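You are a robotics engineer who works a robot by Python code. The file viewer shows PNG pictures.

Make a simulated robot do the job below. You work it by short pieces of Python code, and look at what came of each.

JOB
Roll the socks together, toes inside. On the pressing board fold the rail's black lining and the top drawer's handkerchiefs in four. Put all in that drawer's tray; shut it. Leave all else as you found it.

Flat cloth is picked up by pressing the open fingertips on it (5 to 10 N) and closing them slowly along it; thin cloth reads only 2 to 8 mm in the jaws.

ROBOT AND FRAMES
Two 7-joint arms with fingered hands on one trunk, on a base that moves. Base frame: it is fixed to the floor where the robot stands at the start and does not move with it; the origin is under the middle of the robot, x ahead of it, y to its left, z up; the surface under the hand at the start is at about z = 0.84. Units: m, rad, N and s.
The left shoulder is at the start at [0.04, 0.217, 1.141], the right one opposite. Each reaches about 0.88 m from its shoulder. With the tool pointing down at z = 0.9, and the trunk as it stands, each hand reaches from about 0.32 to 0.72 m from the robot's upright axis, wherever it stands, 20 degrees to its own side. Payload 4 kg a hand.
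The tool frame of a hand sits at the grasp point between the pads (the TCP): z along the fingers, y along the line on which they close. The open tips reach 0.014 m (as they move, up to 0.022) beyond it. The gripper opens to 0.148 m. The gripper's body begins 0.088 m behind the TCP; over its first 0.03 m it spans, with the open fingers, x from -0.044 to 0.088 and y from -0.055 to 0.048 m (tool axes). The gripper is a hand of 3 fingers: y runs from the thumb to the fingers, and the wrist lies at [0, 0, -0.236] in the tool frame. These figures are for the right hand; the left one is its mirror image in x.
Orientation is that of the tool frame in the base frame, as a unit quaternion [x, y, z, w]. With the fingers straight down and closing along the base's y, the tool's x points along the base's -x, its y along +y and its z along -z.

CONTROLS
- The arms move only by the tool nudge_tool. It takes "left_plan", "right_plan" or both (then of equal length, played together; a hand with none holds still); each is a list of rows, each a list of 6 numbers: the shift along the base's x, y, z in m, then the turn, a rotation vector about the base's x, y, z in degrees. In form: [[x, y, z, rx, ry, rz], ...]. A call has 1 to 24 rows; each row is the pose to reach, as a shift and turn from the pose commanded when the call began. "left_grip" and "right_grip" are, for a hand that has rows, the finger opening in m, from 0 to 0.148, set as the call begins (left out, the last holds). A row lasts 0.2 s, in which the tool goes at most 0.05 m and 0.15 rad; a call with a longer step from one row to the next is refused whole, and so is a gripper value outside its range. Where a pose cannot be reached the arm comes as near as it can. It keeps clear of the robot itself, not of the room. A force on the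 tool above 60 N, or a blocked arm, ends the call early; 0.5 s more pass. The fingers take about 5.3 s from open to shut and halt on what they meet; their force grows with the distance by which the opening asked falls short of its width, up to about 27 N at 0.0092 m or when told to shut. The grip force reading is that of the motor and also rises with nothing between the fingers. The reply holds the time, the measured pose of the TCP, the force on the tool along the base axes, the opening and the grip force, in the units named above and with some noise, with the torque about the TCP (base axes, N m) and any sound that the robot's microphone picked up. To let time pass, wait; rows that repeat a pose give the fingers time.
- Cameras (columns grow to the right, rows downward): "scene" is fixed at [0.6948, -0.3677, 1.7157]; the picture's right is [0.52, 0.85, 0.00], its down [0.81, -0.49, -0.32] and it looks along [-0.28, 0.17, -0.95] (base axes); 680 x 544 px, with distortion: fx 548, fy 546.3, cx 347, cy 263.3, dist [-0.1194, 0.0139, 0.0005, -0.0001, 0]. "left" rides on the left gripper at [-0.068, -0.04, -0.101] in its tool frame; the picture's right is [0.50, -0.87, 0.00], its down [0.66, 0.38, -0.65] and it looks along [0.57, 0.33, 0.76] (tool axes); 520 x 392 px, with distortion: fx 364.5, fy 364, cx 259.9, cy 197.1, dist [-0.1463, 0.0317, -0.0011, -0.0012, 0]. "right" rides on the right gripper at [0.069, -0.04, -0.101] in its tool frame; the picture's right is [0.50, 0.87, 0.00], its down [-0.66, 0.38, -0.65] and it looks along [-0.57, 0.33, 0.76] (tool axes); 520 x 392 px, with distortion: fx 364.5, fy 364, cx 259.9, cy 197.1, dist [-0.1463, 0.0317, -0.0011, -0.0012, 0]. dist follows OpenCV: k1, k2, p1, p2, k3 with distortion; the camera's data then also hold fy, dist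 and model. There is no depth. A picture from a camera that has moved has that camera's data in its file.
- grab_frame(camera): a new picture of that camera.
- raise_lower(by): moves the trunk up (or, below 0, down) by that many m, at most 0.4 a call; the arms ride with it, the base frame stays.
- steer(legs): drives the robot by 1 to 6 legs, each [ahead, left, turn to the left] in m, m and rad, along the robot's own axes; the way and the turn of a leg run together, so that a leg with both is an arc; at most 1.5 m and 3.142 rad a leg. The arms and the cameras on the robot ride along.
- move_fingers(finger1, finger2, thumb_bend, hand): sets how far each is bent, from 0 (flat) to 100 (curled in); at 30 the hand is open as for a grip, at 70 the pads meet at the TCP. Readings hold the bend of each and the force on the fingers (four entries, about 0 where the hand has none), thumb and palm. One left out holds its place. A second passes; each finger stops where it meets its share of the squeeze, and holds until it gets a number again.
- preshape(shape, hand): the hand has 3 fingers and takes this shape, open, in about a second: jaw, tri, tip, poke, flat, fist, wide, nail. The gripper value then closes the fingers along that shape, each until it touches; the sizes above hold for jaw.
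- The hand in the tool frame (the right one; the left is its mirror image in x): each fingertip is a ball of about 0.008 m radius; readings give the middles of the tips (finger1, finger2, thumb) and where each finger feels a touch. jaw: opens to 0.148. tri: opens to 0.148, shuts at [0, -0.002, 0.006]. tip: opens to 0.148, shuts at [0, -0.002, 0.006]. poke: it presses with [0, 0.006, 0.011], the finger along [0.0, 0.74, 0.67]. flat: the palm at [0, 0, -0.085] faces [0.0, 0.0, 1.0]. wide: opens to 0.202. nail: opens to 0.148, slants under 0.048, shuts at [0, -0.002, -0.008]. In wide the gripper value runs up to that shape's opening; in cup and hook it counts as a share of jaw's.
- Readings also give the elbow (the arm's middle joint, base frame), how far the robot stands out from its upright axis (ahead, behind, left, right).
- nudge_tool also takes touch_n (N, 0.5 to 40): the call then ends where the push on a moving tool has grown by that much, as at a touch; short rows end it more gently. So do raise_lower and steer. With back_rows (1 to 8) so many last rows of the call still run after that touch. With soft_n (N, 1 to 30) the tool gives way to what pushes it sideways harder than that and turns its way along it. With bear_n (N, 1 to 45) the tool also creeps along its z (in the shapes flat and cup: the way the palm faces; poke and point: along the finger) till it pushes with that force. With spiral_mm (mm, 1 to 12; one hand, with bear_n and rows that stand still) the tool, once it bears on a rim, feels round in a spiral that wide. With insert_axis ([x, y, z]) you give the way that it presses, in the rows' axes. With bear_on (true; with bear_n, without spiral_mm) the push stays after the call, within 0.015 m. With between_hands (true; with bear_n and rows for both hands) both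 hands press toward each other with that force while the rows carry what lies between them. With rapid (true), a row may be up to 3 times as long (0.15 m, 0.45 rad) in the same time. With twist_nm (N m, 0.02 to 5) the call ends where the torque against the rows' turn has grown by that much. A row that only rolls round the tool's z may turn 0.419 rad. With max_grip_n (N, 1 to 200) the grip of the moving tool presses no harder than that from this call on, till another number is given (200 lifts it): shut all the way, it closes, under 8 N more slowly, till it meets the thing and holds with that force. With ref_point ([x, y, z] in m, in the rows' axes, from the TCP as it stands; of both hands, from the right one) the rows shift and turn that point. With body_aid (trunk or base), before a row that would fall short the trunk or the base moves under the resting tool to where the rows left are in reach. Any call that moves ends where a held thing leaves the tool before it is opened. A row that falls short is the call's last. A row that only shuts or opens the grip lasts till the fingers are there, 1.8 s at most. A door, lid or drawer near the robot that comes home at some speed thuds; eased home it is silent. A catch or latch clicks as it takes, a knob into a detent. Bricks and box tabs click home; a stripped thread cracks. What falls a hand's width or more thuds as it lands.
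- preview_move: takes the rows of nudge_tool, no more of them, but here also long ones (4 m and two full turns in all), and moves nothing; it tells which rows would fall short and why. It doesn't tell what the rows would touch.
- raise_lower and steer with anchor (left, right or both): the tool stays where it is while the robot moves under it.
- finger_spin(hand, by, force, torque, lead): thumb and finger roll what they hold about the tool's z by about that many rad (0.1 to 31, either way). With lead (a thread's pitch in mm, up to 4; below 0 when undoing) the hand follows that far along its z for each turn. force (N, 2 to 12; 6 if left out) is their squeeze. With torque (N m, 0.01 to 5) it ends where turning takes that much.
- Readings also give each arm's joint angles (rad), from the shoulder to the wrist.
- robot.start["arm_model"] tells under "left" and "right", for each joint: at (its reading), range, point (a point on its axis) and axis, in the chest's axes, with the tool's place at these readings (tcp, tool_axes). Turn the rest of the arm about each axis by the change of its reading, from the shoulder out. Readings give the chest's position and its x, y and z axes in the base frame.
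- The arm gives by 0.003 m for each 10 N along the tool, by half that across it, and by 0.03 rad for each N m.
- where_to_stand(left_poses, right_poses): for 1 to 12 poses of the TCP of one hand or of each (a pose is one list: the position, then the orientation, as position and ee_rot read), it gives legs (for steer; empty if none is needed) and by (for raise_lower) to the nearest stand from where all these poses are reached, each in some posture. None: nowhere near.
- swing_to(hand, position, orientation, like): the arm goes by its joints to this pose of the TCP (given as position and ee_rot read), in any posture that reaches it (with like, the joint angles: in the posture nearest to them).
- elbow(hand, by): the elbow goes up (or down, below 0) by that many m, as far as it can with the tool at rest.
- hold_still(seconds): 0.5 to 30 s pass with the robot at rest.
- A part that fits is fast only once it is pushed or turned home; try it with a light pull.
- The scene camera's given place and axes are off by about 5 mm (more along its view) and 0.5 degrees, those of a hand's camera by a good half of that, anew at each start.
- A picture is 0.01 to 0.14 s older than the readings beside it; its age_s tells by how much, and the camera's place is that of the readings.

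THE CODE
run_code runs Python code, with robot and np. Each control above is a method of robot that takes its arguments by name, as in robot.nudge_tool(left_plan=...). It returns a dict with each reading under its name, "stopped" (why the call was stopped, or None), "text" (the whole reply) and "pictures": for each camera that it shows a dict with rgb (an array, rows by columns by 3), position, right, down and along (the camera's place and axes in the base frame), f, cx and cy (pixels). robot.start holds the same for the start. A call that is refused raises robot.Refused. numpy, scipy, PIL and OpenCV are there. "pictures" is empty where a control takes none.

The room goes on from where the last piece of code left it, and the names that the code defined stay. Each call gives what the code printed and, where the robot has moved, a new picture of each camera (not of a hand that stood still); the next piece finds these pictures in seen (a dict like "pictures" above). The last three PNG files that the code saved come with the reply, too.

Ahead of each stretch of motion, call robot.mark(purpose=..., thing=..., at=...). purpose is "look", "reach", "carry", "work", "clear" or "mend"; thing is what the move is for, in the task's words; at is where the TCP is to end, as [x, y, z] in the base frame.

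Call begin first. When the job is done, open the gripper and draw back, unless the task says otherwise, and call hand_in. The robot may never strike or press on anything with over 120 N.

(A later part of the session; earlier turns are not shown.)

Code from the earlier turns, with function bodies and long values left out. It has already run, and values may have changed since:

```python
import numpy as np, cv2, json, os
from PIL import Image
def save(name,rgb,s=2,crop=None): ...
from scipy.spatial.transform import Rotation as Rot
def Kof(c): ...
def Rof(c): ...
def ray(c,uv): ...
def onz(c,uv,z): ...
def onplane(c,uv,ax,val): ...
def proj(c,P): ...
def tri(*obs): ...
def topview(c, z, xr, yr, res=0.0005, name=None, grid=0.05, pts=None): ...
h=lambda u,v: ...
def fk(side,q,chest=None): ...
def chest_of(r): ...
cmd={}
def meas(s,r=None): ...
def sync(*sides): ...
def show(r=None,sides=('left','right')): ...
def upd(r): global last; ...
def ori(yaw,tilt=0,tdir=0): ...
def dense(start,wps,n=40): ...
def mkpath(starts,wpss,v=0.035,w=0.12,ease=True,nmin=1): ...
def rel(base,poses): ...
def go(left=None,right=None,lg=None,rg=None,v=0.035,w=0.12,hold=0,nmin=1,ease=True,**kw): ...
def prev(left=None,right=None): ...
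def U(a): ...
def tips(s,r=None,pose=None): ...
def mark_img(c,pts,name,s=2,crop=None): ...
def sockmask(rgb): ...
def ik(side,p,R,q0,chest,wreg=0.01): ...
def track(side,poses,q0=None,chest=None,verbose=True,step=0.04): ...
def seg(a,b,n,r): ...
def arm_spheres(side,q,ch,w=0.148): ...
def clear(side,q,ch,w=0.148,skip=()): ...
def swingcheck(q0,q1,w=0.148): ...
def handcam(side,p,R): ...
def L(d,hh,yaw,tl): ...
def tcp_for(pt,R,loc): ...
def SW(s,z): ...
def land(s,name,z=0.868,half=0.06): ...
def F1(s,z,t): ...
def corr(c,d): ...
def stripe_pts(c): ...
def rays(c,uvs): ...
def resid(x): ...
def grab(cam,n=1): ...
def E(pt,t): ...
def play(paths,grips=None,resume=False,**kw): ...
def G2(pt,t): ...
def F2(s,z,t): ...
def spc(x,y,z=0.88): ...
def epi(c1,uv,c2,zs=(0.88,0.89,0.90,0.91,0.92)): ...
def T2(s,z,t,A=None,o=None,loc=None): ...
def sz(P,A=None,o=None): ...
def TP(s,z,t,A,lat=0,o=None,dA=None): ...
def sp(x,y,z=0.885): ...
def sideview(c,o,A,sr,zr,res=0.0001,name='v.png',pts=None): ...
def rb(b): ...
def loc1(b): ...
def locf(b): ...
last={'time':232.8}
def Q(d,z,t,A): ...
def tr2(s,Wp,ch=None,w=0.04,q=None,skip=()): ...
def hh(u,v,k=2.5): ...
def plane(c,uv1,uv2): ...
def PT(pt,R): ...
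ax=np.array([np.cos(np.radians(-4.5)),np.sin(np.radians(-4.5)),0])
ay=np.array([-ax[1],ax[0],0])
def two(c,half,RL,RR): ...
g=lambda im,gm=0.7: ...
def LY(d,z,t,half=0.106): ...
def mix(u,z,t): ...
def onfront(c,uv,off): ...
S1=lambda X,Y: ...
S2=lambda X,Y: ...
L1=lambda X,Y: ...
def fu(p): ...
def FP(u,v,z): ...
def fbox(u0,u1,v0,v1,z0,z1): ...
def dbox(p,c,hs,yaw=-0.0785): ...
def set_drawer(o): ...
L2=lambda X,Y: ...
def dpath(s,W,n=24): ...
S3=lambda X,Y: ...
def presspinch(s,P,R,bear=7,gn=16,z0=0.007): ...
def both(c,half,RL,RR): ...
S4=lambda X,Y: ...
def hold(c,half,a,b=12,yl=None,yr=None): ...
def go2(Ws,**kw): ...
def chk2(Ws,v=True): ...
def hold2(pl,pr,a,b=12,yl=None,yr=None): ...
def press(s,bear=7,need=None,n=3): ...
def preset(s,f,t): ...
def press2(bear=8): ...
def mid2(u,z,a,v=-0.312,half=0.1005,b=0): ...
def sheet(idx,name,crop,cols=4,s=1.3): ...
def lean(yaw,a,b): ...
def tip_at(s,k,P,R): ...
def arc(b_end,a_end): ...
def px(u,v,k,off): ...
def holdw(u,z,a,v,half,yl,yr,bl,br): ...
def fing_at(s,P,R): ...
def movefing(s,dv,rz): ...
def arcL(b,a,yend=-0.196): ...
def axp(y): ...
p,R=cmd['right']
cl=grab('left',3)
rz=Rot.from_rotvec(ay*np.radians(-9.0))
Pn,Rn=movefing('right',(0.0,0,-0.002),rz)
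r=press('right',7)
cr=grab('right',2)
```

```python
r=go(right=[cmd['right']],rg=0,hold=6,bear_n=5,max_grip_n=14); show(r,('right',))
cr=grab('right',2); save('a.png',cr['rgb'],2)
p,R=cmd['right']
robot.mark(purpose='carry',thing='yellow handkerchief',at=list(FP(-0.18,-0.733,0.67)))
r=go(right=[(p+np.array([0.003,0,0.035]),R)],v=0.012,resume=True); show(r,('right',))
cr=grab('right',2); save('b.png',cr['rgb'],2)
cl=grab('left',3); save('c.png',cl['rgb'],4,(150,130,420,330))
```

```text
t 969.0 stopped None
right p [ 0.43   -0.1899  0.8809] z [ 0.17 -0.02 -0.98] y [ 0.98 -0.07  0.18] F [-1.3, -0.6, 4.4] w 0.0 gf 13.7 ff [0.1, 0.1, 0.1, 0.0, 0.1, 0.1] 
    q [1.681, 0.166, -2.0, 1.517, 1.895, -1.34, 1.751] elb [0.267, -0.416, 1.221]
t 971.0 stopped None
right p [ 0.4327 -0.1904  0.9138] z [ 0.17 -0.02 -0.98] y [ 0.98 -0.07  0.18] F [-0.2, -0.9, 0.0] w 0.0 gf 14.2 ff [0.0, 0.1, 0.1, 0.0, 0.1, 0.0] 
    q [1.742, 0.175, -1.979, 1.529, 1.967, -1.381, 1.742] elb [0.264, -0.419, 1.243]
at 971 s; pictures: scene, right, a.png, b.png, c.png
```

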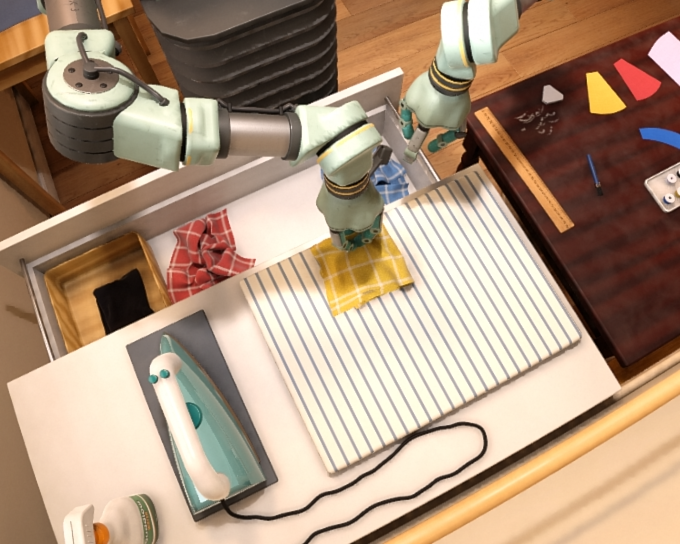

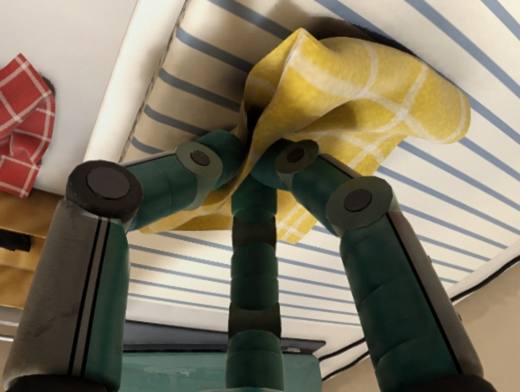

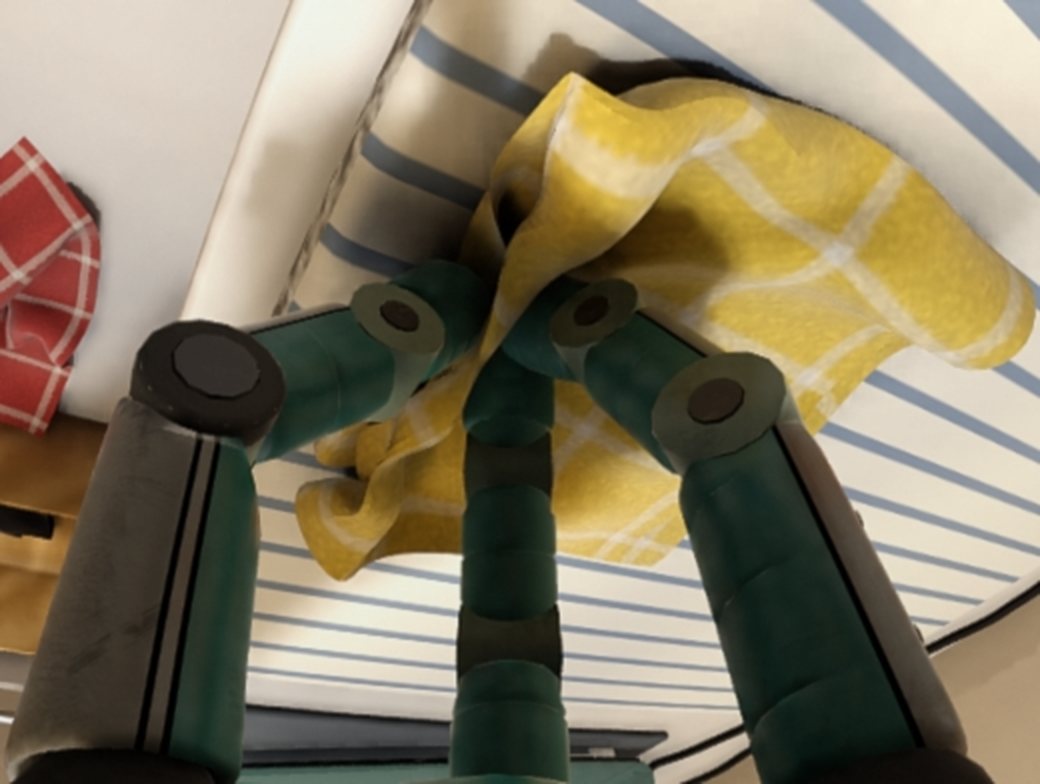

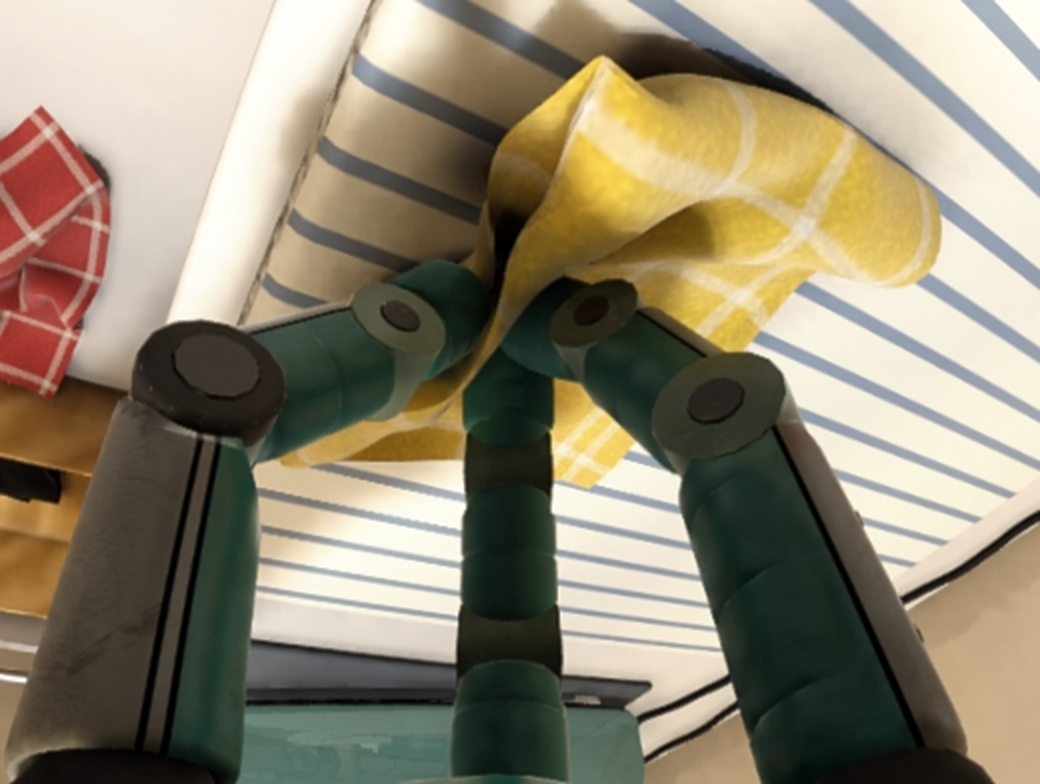

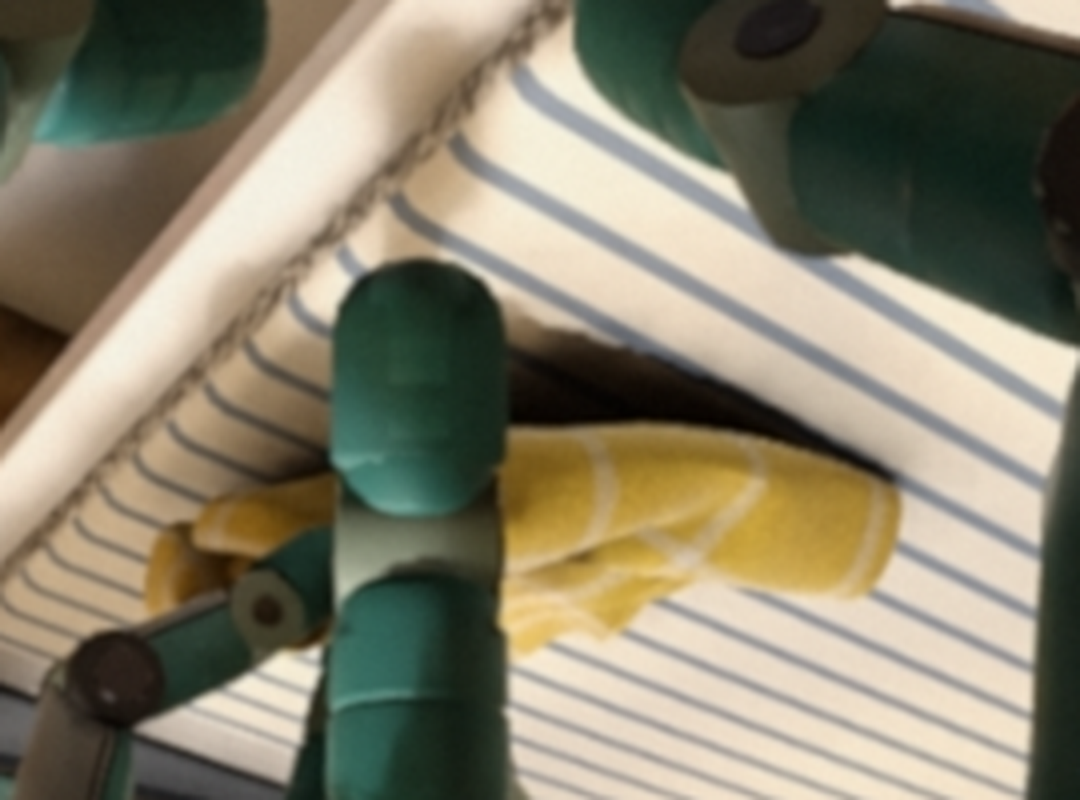

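```python
p,R=cmd['right']
r=go(right=[(np.array([0.443,-0.195,0.96]),R),(np.array([0.45,-0.21,1.015]),ori(-364.5,12,175.5))],v=0.022,resume=True); show(r,('right',))
cr=grab('right',2); save('b.png',cr['rgb'],2)
cl=grab('left',3); save('c.png',cl['rgb'],2)
c=grab('scene',3); save('a.png',c['rgb'],5,(270,170,440,320))
```

```text
t 972.6 stopped None
right p [ 0.4499 -0.2103  1.0125] z [ 0.21 -0.01 -0.98] y [ 0.98 -0.07  0.21] F [1.3, -0.7, 1.9] w 0.0 gf 14.4 ff [0.0, 0.1, 0.0, 0.0, 0.0, 0.1] 
    q [1.902, 0.232, -1.916, 1.513, 2.145, -1.494, 1.669] elb [0.247, -0.438, 1.301]
at 977 s; pictures: scene, right, b.png, c.png, a.png
```

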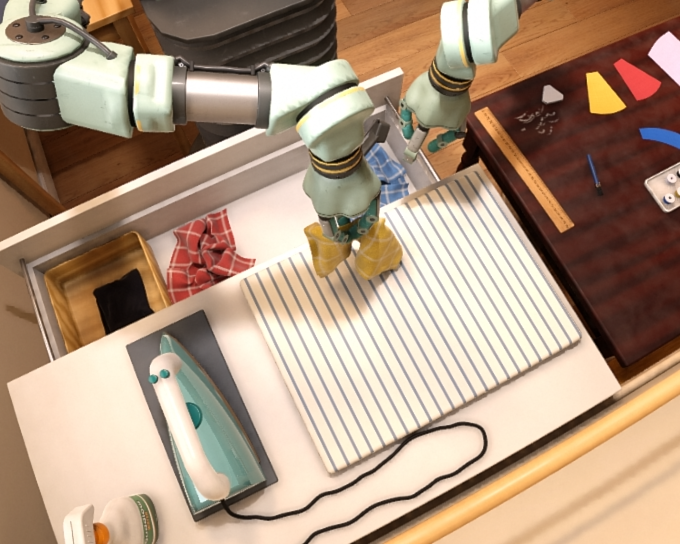

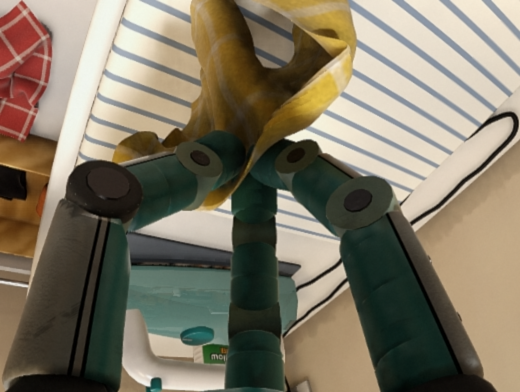

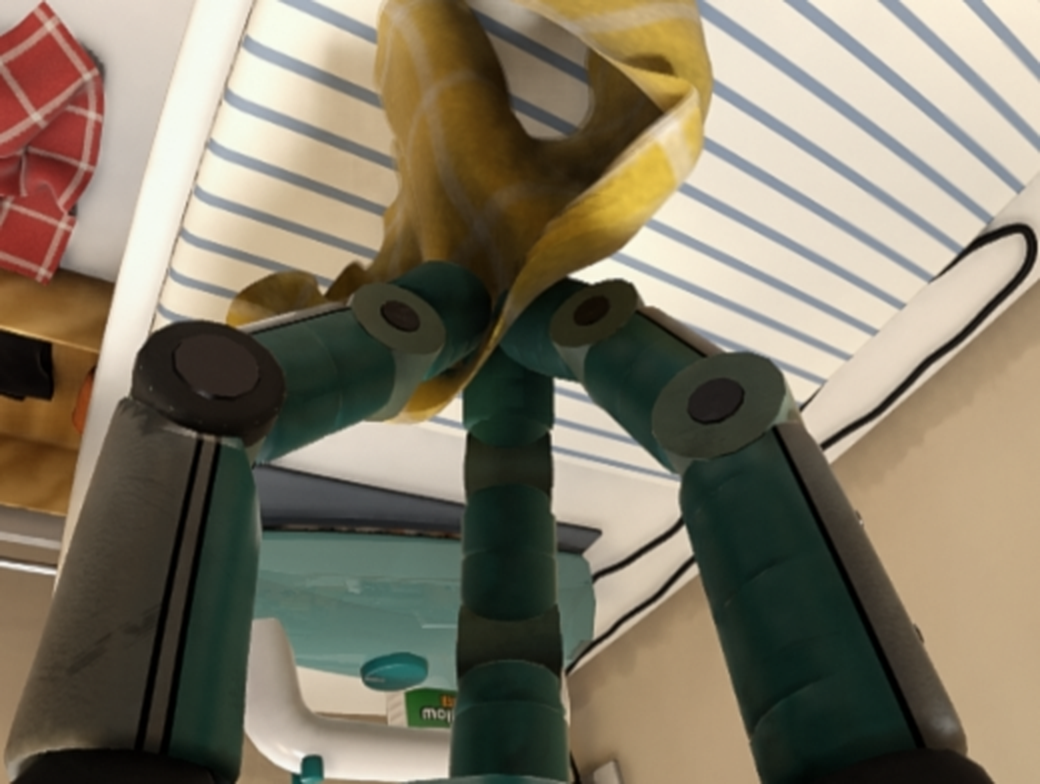

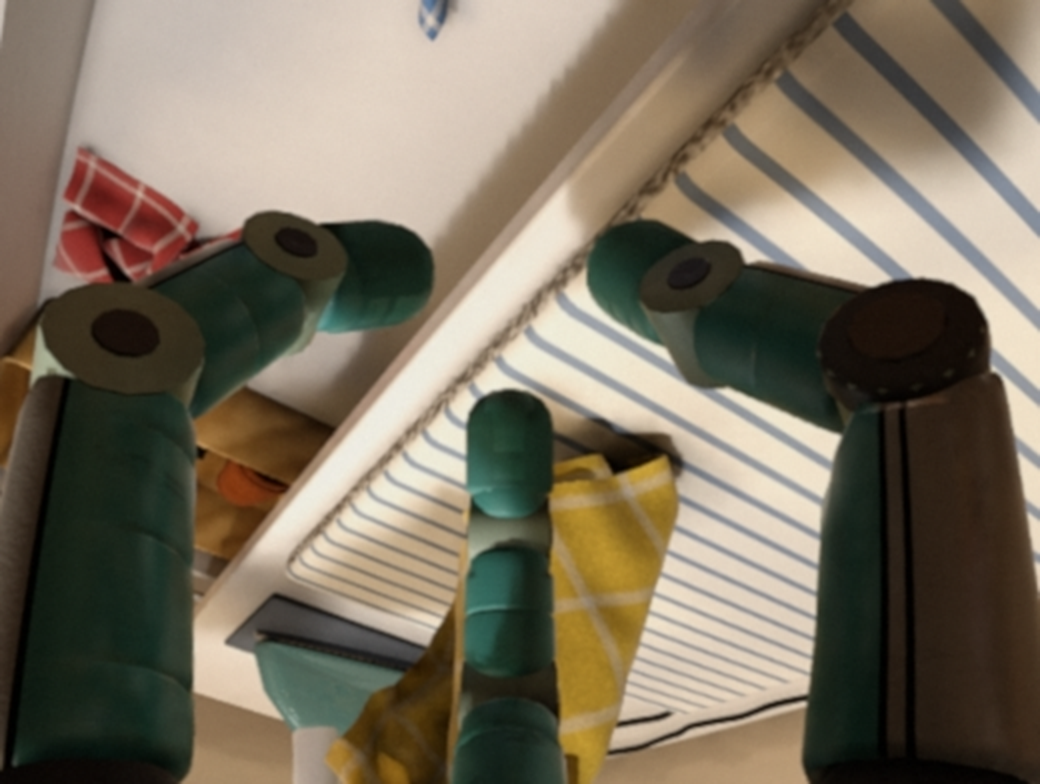

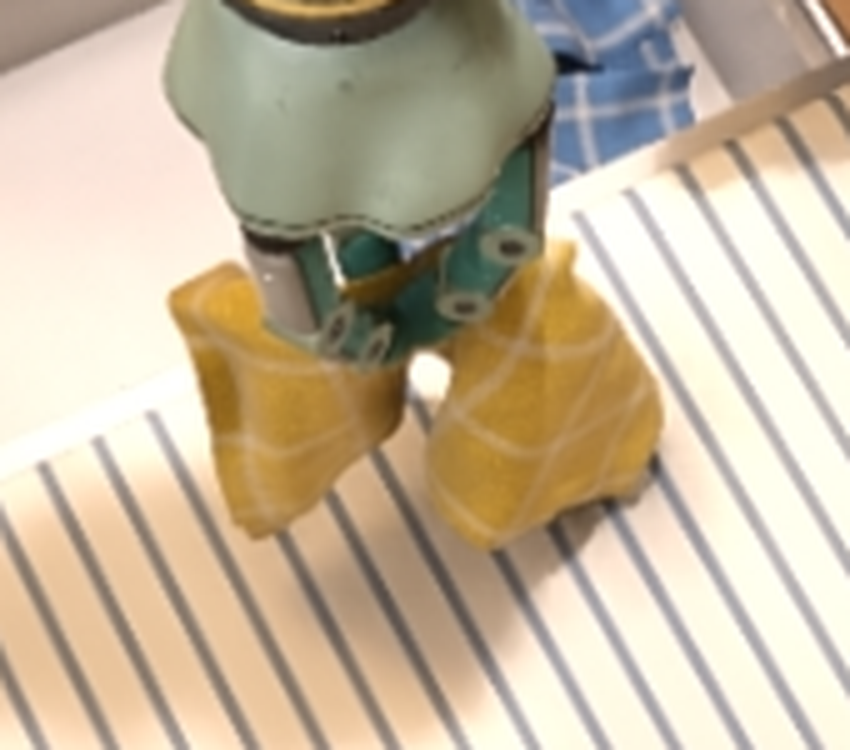

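```python
Y=-364.5
Wc=[(np.array([0.385,-0.35,1.04]),lean(Y,12,0)),(np.array([0.29,-0.49,1.01]),lean(Y,12,0)),(FP(-0.135,-0.71,0.93),lean(Y,12,0)),(FP(-0.10,-0.728,0.86),lean(Y,14,0)),(FP(-0.068,-0.728,0.812),lean(Y,15,0))]
Wl=[(FP(u,-0.728,z),lean(Y,a,0)) for u,z,a in [(-0.068,0.788,14),(-0.088,0.766,11),(-0.12,0.745,7),(-0.148,0.72,3),(-0.170,0.698,1),(-0.178,0.678,0)]]
prev(right=Wc+Wl); q=tr2('right',Wc+Wl,w=0.0)
```

```text
every row is in reach
right fingertips at the last pose, as now bent (base frame): [[0.171, -0.607, 0.668], [0.17, -0.617, 0.668], [0.154, -0.611, 0.669]]
[ 0.38 -0.35  1.04] err 0.000 0.0 q [ 2.02  0.64 -1.95  1.88  2.13 -1.53  1.63] elb [ 0.18 -0.57  1.32] wr [ 0.34 -0.35  1.27]
       [('iron', 0.149), ('handle', 0.151), ('board', 0.163)]
[ 0.29 -0.49  1.01] err 0.000 0.0 q [ 2.06  1.14 -2.02  2.17  2.04 -1.61  1.48] elb [ 0.05 -0.68  1.27] wr [ 0.24 -0.49  1.24]
       [('iron', 0.124), ('wall', 0.127), ('handle', 0.156)]
[ 0.21 -0.6   0.93] err 0.000 0.0 q [ 1.96  1.55 -2.09  2.21  1.82 -1.55  1.13] elb [-0.09 -0.72  1.19] wr [ 0.16 -0.59  1.16]
       [('wall', 0.083), ('top', 0.146), ('panel', 0.15)]
[ 0.25 -0.62  0.86] err 0.000 0.0 q [ 1.79  1.45 -2.18  2.03  1.58 -1.19  1.  ] elb [-0.05 -0.72  1.19] wr [ 0.19 -0.61  1.09]
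       [('top', 0.087), ('wall', 0.088), ('iron', 0.119)]
[ 0.28 -0.62  0.81] err 0.000 0.0 q [ 1.65  1.32 -2.21  1.88  1.46 -0.97  0.98] elb [-0.   -0.71  1.19] wr [ 0.22 -0.62  1.04]
       [('top', 0.046), ('iron', 0.087), ('wall', 0.1)]
[ 0.28 -0.62  0.79] err 0.000 0.0 q [ 1.6   1.28 -2.22  1.83  1.44 -0.9   0.97] elb [ 0.01 -0.7   1.18] wr [ 0.22 -0.62  1.02]
       [('top', 0.044), ('iron', 0.087), ('dright', 0.092)]
[ 0.26 -0.62  0.77] err 0.000 0.0 q [ 1.55  1.26 -2.24  1.82  1.43 -0.89  0.97] elb [ 0.01 -0.7   1.17] wr [ 0.21 -0.62  1.  ]
       [('top', 0.063), ('dright', 0.079), ('trayL', 0.088)]
[ 0.23 -0.62  0.74] err 0.000 0.0 q [ 1.52  1.27 -2.27  1.83  1.44 -0.89  0.97] elb [ 0.01 -0.7   1.17] wr [ 0.2  -0.61  0.98]
       [('dright', 0.07), ('panel', 0.074), ('trayL', 0.078)]
[ 0.2  -0.61  0.72] err 0.000 0.0 q [ 1.46  1.25 -2.3   1.82  1.44 -0.87  0.97] elb [ 0.01 -0.7   1.16] wr [ 0.18 -0.61  0.96]
       [('panel', 0.048), ('trayF', 0.049), ('dfront', 0.052)]
[ 0.18 -0.61  0.7 ] err 0.000 0.0 q [ 1.4   1.23 -2.31  1.8   1.41 -0.82  0.98] elb [ 0.02 -0.7   1.15] wr [ 0.17 -0.61  0.93]
       [('trayF', 0.02), ('dfront', 0.026), ('panel', 0.029)]
[ 0.17 -0.61  0.68] err 0.000 0.0 q [ 1.34  1.2  -2.32  1.76  1.39 -0.77  0.98] elb [ 0.03 -0.7   1.14] wr [ 0.17 -0.61  0.91]
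       [('trayF', 0.002), ('dfront', 0.019), ('panel', 0.023)]
at 978 s; pictures: scene
```

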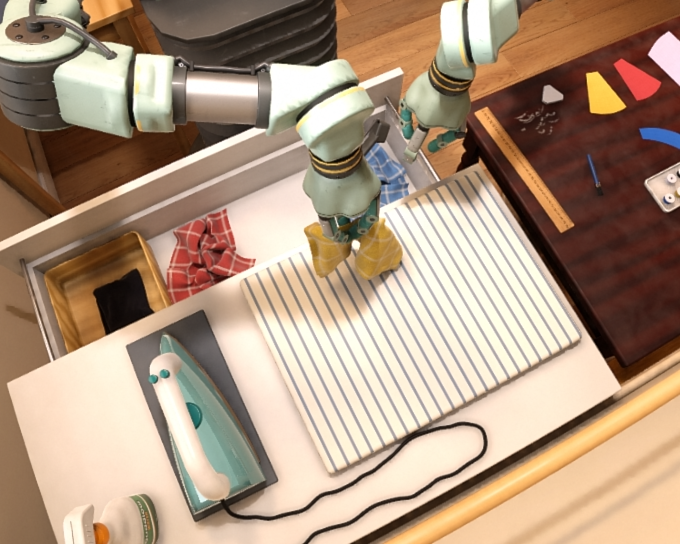

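```python
robot.mark(purpose='carry',thing='yellow handkerchief',at=list(FP(-0.172,-0.728,0.678)))
r=go(right=Wc,v=0.032,resume=True); show(r,('right',))
cr=grab('right',2); save('b.png',cr['rgb'],2)
c=grab('scene',3); save('a.png',c['rgb'],4,(20,190,260,400))
```

```text
t 983.0 stopped None
right p [ 0.278  -0.6214  0.81  ] z [ 0.26 -0.02 -0.97] y [ 0.96 -0.08  0.26] F [0.0, -1.5, 1.3] w 0.0 gf 13.9 ff [0.0, 0.0, 0.0, 0.0, 0.0, 0.0] 
    q [1.62, 1.328, -2.159, 1.892, 1.457, -0.984, 0.988] elb [-0.009, -0.711, 1.182]
at 984 s; pictures: scene, right, b.png, a.png
```

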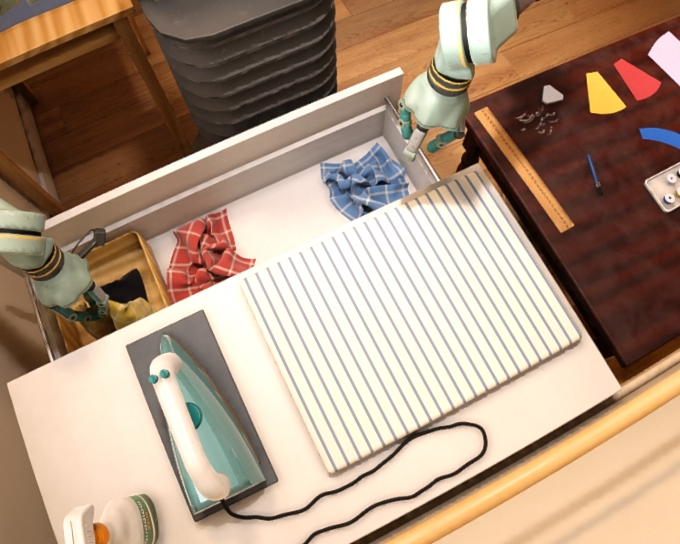

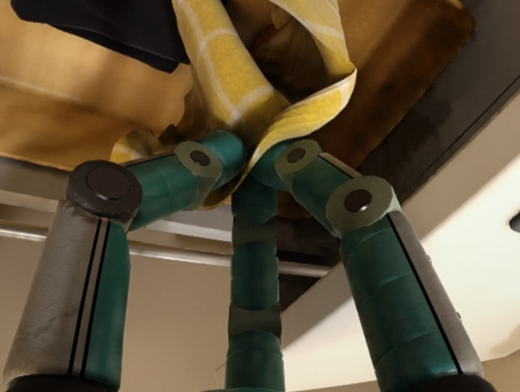

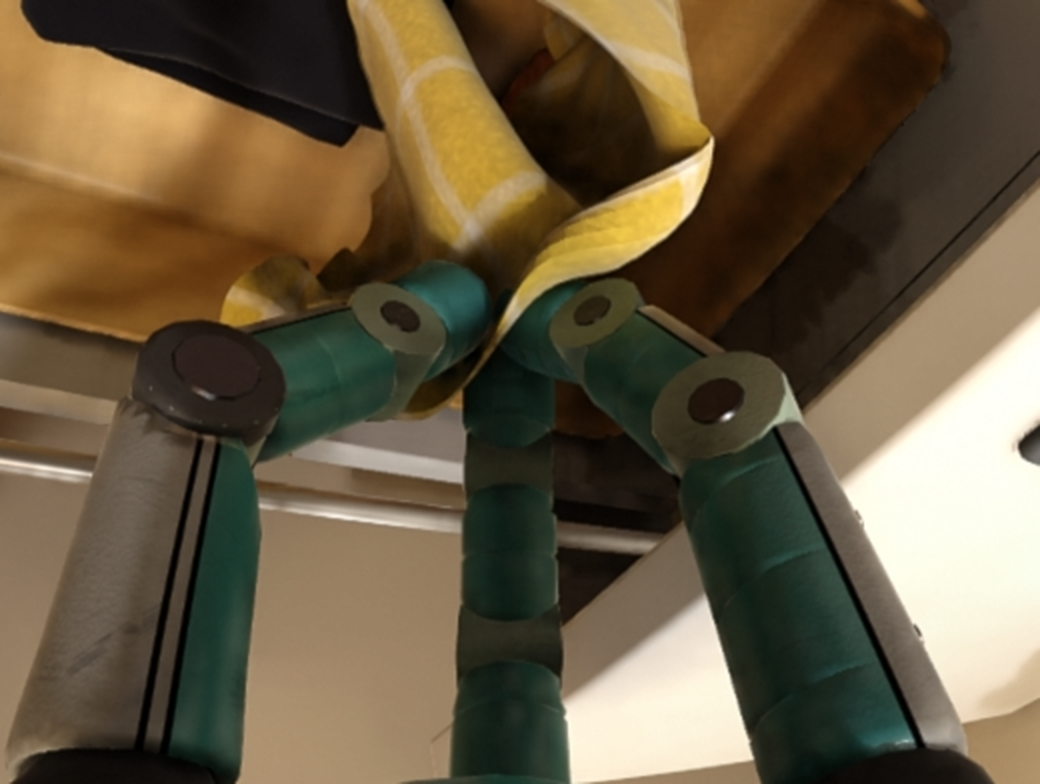

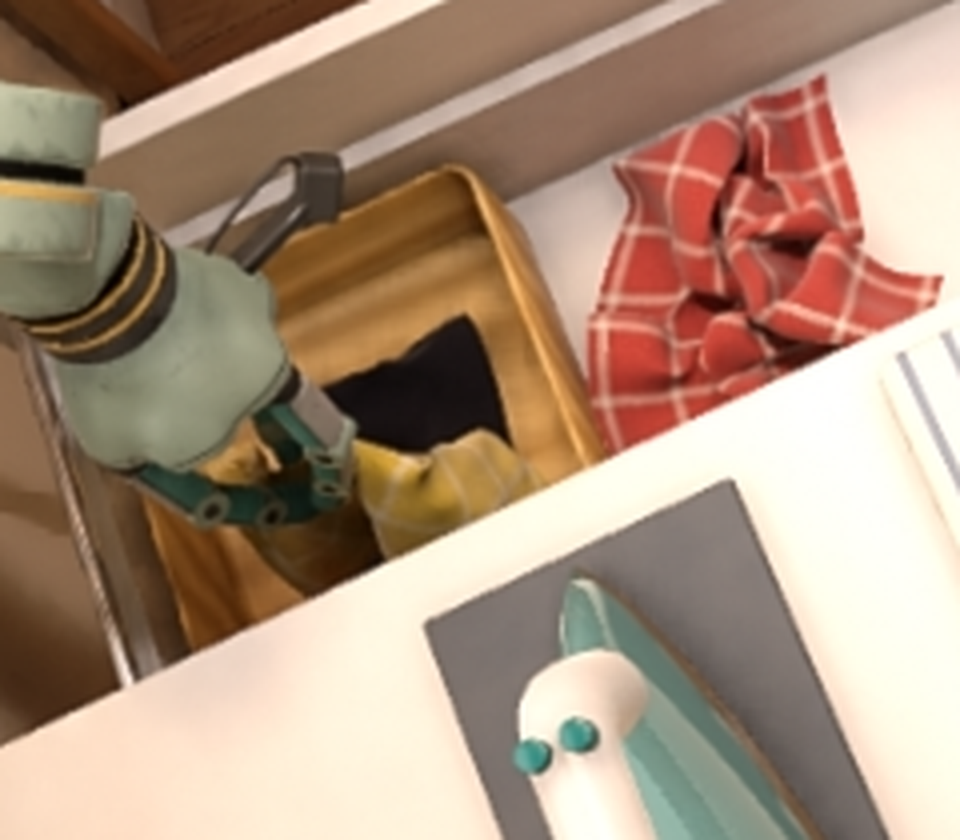

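```python
r=go(right=Wl[:4],v=0.018,resume=True); show(r,('right',))
cr=grab('right',2); save('b.png',cr['rgb'],2)
c=grab('scene',3); save('a.png',c['rgb'],4,(20,190,260,400))
```

```text
t 986.5 stopped None
right p [ 0.1984 -0.6143  0.7179] z [ 0.05 -0.   -1.  ] y [ 1.   -0.08  0.05] F [0.3, -0.9, 0.9] w 0.0 gf 14.3 ff [0.0, 0.1, 0.0, 0.1, 0.0, 0.0] 
    q [1.323, 1.279, -2.112, 1.824, 1.442, -0.939, 0.974] elb [0.001, -0.705, 1.147]
at 986 s; pictures: scene, right, b.png, a.png
```

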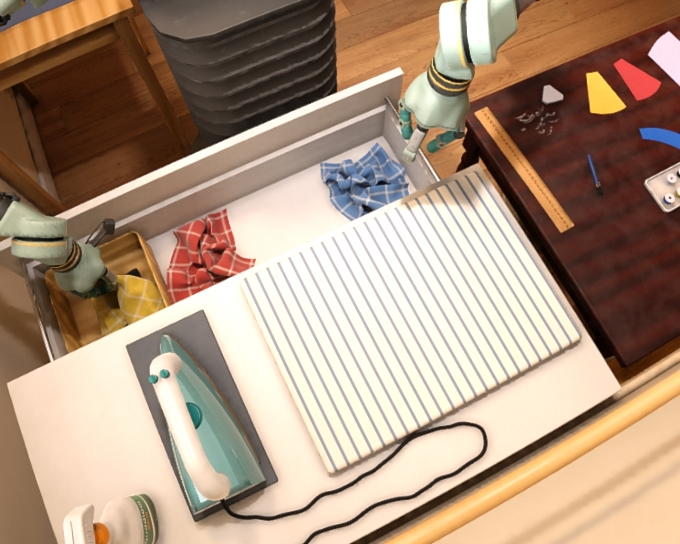

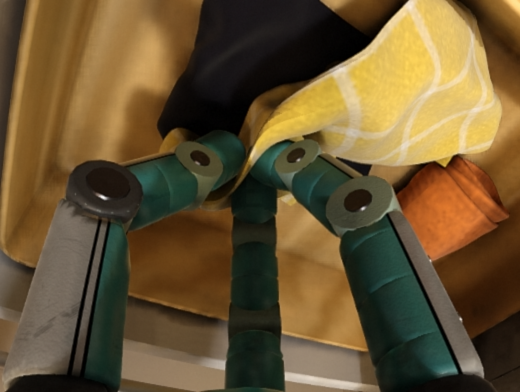

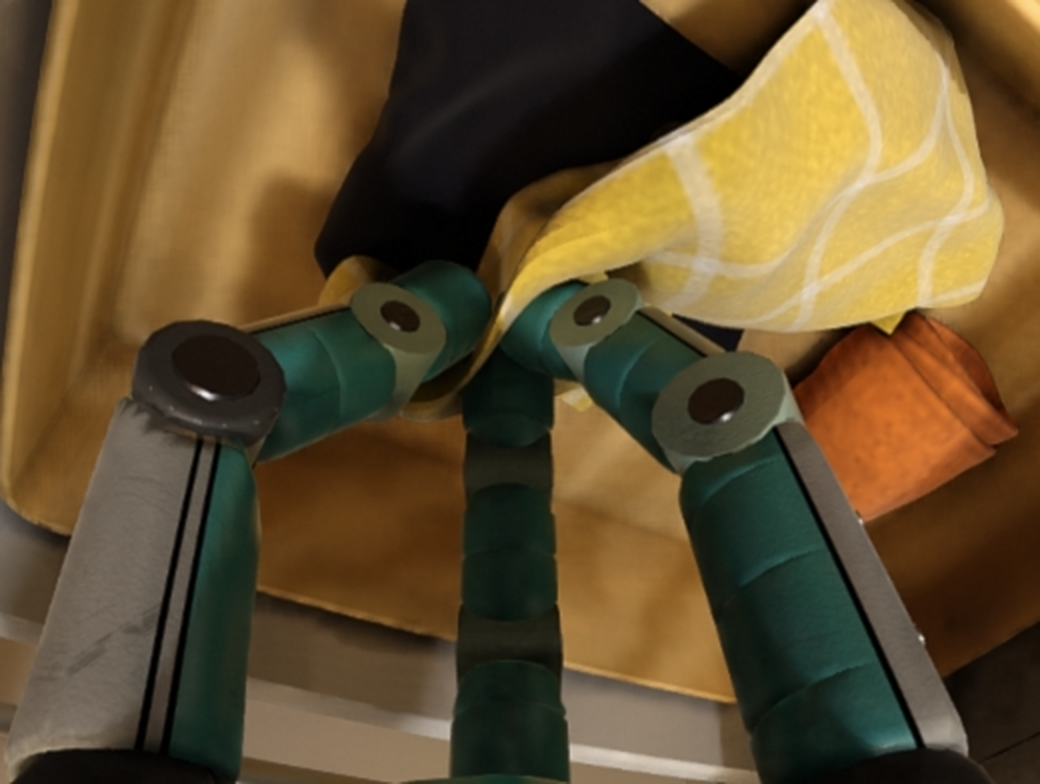

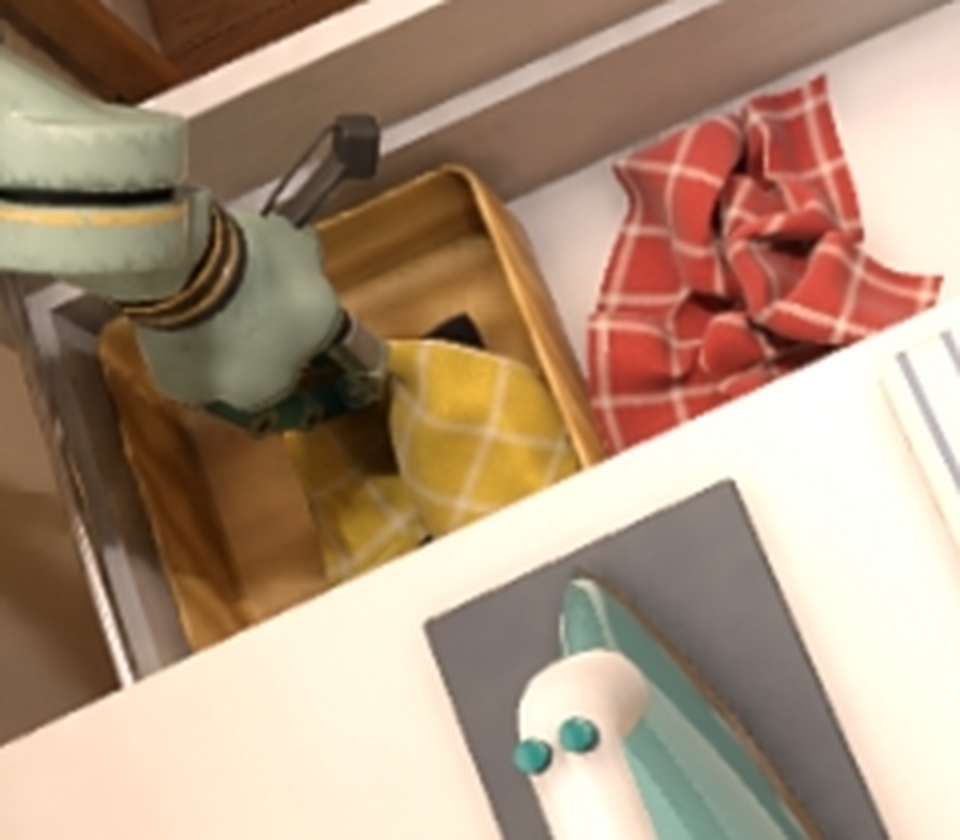

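```python
W=[(FP(-0.166,-0.732,0.699),lean(-352,0,0)),(FP(-0.174,-0.736,0.680),lean(-342,-2,0))]
q=tr2('right',W,w=0.0)
r=go(right=W,v=0.015,w=0.08,resume=True,touch_n=6); show(r,('right',))
cr=grab('right',2); save('b.png',cr['rgb'],2)
c=grab('scene',3); save('a.png',c['rgb'],4,(20,190,260,400))
```

```text
[ 0.18 -0.62  0.7 ] err 0.000 0.0 q [ 1.28  1.25 -2.14  1.77  1.47 -0.91  0.71] elb [ 0.01 -0.7   1.14] wr [ 0.18 -0.62  0.93]
       [('panel', 0.021), ('trayF', 0.025), ('dfront', 0.032)]
[ 0.17 -0.62  0.68] err 0.000 0.0 q [ 1.25  1.22 -2.16  1.71  1.5  -0.88  0.5 ] elb [ 0.02 -0.7   1.13] wr [ 0.18 -0.62  0.92]
       [('panel', 0.007), ('trayF', 0.011), ('dfront', 0.027)]
t 989.2 stopped None
right p [ 0.172  -0.6201  0.6777] z [-0.03  0.01 -1.  ] y [ 0.95  0.31 -0.03] F [0.2, -1.5, 1.3] w 0.0 gf 13.7 ff [0.0, 0.0, 0.0, 0.0, 0.0, 0.1] 
    q [1.236, 1.222, -2.142, 1.719, 1.489, -0.876, 0.501] elb [0.015, -0.698, 1.13]
at 989 s; pictures: scene, right, b.png, a.png
```

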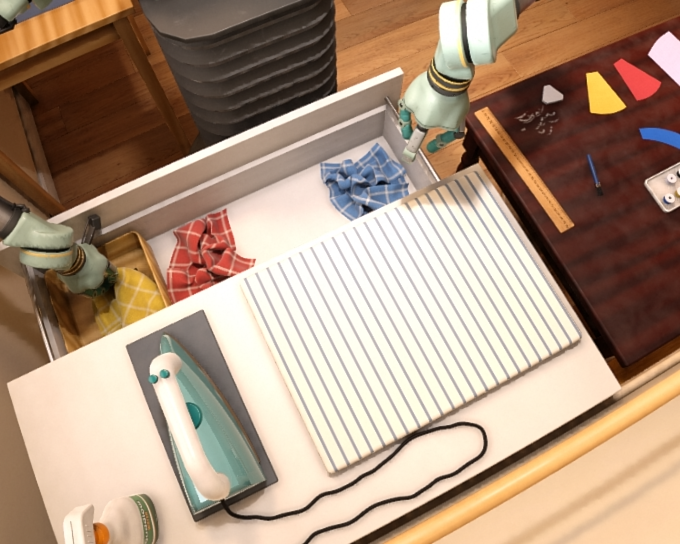

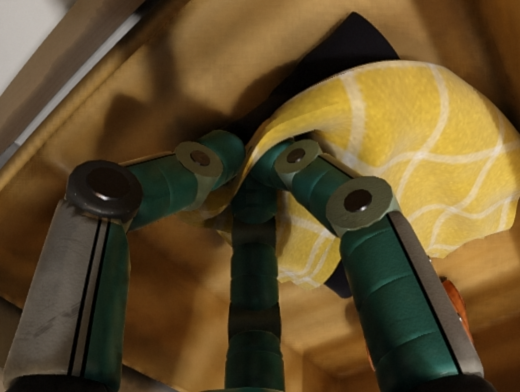

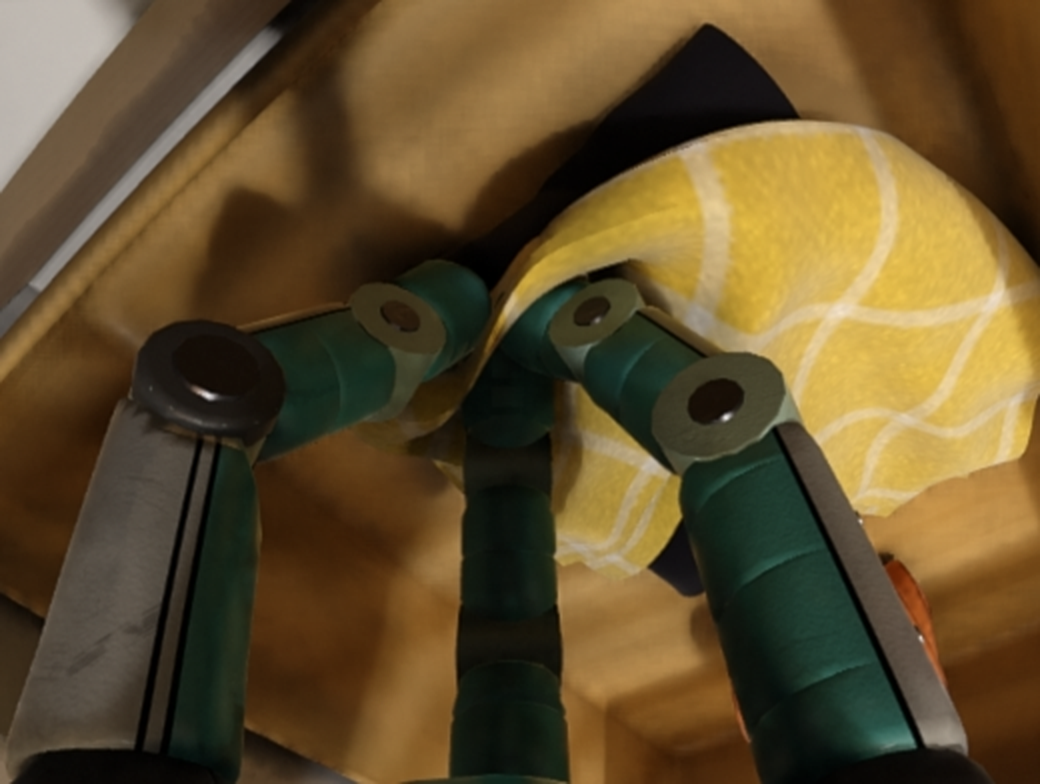

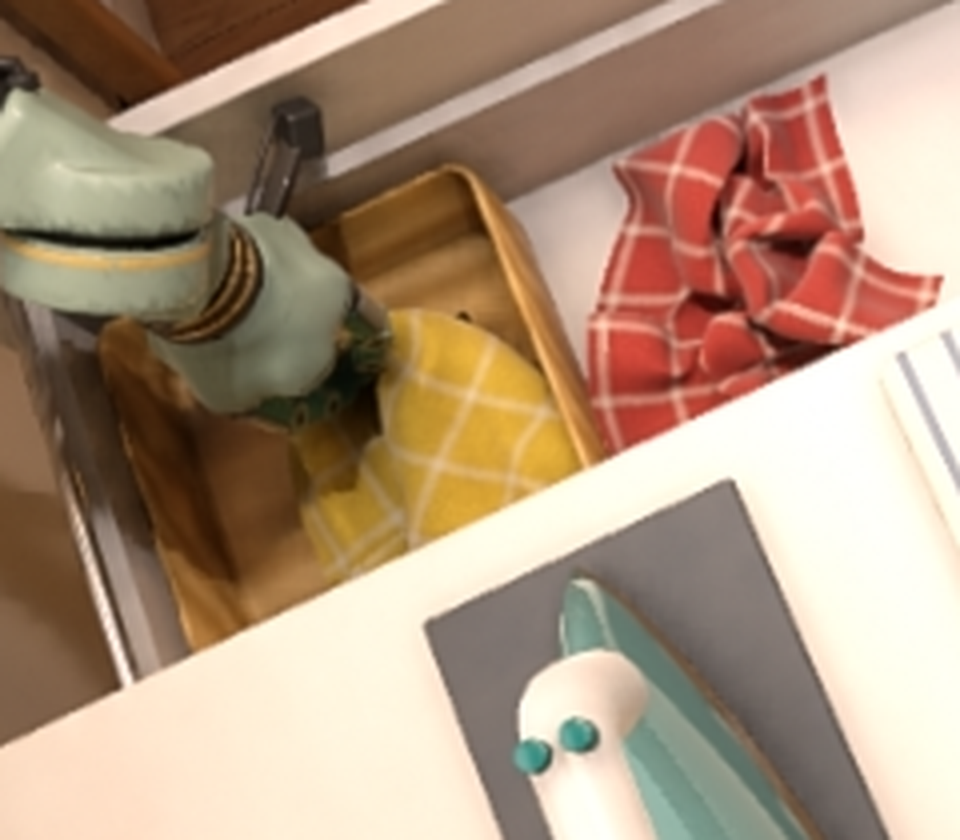

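```python
c=grab('scene',6); cr=grab('right',4)
def gam(rgb,g=0.7): return (255*(rgb/255.)**g).astype(np.uint8)
def fview(c,z,ur,vr,res=0.0003,name=None,grid=0.02,g=1.0,pts=None):
    us=np.arange(ur[1],ur[0],-res); vs=np.arange(vr[1],vr[0],-res)
    Uu,V=np.meshgrid(us,vs,indexing='ij'); O=FP(0,0,z)
    Pp=O+Uu.reshape(-1,1)*ax+V.reshape(-1,1)*ay
    uv=proj(c,Pp).astype(np.float32)
    im=cv2.remap(gam(c['rgb'],g),uv[:,0].reshape(Uu.shape),uv[:,1].reshape(Uu.shape),cv2.INTER_CUBIC)
    ov=im.copy()
    for x in np.arange(np.ceil(ur[0]/grid)*grid,ur[1],grid):
        r_=int(round((ur[1]-x)/res)); cv2.line(ov,(0,r_),(im.shape[1],r_),(0,160,255),1)
        for I in (im,ov): cv2.putText(I,f'{x:.2f}',(2,r_-2),0,0.45,(255,0,0),1)
    for y in np.arange(np.ceil(vr[0]/grid)*grid,vr[1],grid):
        q_=int(round((vr[1]-y)/res)); cv2.line(ov,(q_,0),(q_,im.shape[0]),(0,160,255),1)
        for I in (im,ov): cv2.putText(I,f'{y:.2f}',(q_+2,12),0,0.45,(255,0,0),1)
    im=cv2.addWeighted(im,0.6,ov,0.4,0)
    if pts is not None:
        for p in pts:
            f=fu(p); cv2.circle(im,(int(round((vr[1]-f[1])/res)),int(round((ur[1]-f[0])/res))),4,(0,255,0),1)
    Image.fromarray(im).save(name)
fview(cr,0.66,(-0.24,0.03),(-0.84,-0.62),name='a.png',g=0.75,pts=tips('right'))
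fview(c,0.66,(-0.24,0.03),(-0.84,-0.62),name='b.png',g=0.75,pts=tips('right'))
for a,b in [((408,335),(695,150)),((490,345),(865,130)),((553,408),(985,228)),((470,395),(870,255)),((443,458),(835,310)),((335,572),(620,570))]:
    p,e=tri((c,px(*a,4,(20,190))),(cr,px(*b,2,(0,0)))); print(np.round(fu(p),3),e)
```

```text
[-0.18  -0.694  0.663] [0.0047, 0.0047]
[-0.161 -0.663  0.652] [0.0015, 0.0015]
[-0.118 -0.647  0.642] [0.0017, 0.0017]
[-0.138 -0.677  0.658] [0.0052, 0.0052]
[-0.119 -0.695  0.646] [0.0132, 0.0132]
[-0.081 -0.773  0.654] [0.0043, 0.0043]
at 989 s; pictures: a.png, b.png
```

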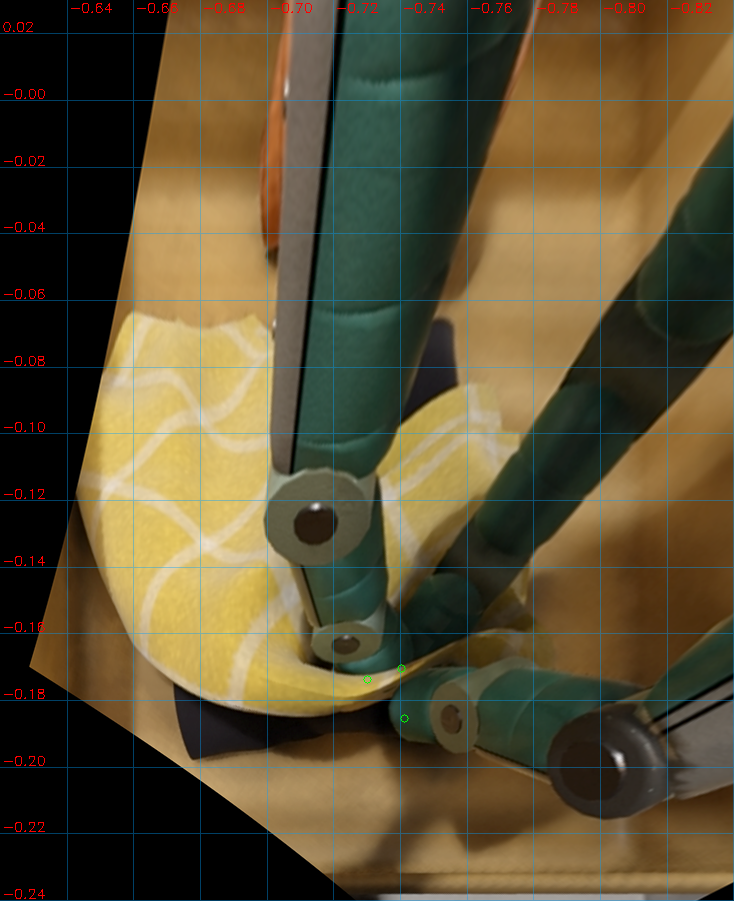

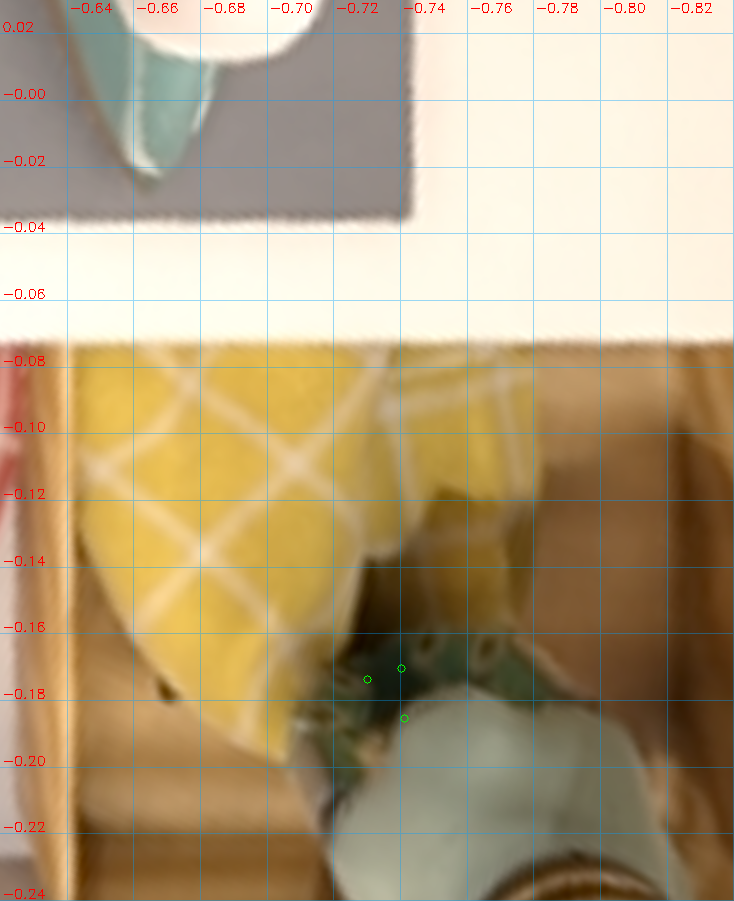

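```python
W=[(FP(-0.160,-0.732,0.72),lean(-350,0,0)),(FP(-0.135,-0.725,0.80),lean(-360,3,0)),(FP(-0.13,-0.70,0.93),lean(Y,8,0)),(np.array([0.27,-0.46,1.04]),lean(Y,10,0)),(np.array([0.36,-0.31,1.10]),lean(Y,14,0)),(np.array([0.45,-0.22,1.11]),lean(Y,18,0))]
prev(right=W); q=tr2('right',W,w=0.0)
robot.mark(purpose='mend',thing='yellow handkerchief',at=[0.45,-0.22,1.11])
r=go(right=W[:3],v=0.025,resume=True); show(r,('right',))
cr=grab('right',2); save('b.png',cr['rgb'],2)
c=grab('scene',3); save('a.png',c['rgb'],4,(0,190,260,400))
```

```text
every row is in reach
right fingertips at the last pose, as now bent (base frame): [[0.455, -0.216, 1.101], [0.454, -0.225, 1.1], [0.44, -0.219, 1.097]]
[ 0.19 -0.62  0.72] err 0.000 0.0 q [ 1.33  1.28 -2.12  1.81  1.52 -0.98  0.68] elb [ 0.   -0.7   1.15] wr [ 0.18 -0.62  0.96]
       [('panel', 0.027), ('dfront', 0.045), ('trayF', 0.046)]
[ 0.21 -0.61  0.8 ] err 0.000 0.0 q [ 1.51  1.37 -2.05  1.94  1.64 -1.21  0.91] elb [-0.02 -0.71  1.17] wr [ 0.2  -0.61  1.04]
       [('panel', 0.074), ('wall', 0.093), ('top', 0.101)]
[ 0.22 -0.59  0.93] err 0.000 0.0 q [ 1.78  1.47 -1.91  2.17  1.9  -1.61  1.18] elb [-0.06 -0.72  1.2 ] wr [ 0.18 -0.59  1.16]
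       [('wall', 0.085), ('top', 0.142), ('iron', 0.152)]
[ 0.27 -0.46  1.04] err 0.000 0.0 q [ 2.03  1.09 -1.85  2.23  2.2  -1.77  1.66] elb [ 0.06 -0.68  1.27] wr [ 0.23 -0.46  1.27]
       [('wall', 0.134), ('iron', 0.161), ('handle', 0.187)]
[ 0.36 -0.31  1.1 ] err 0.000 0.0 q [ 2.07  0.59 -1.79  1.93  2.26 -1.71  1.83] elb [ 0.18 -0.55  1.34] wr [ 0.3  -0.31  1.33]
       [('iron', 0.223), ('board', 0.224), ('handle', 0.225)]
[ 0.45 -0.22  1.11] err 0.000 0.0 q [ 1.99  0.28 -1.76  1.52  2.2  -1.7   1.74] elb [ 0.23 -0.45  1.33] wr [ 0.38 -0.21  1.33]
       [('board', 0.232), ('top', 0.252), ('handle', 0.285)]
t 992.2 stopped None
right p [ 0.2185 -0.5881  0.9276] z [ 0.14 -0.01 -0.99] y [ 0.99 -0.08  0.14] F [0.9, -0.6, 0.5] w 0.0 gf 14.0 ff [0.0, 0.1, 0.0, 0.0, 0.1, 0.0] 
    q [1.717, 1.485, -1.838, 2.176, 1.904, -1.616, 1.187] elb [-0.061, -0.719, 1.195]
at 994 s; pictures: scene, right, b.png, a.png
```

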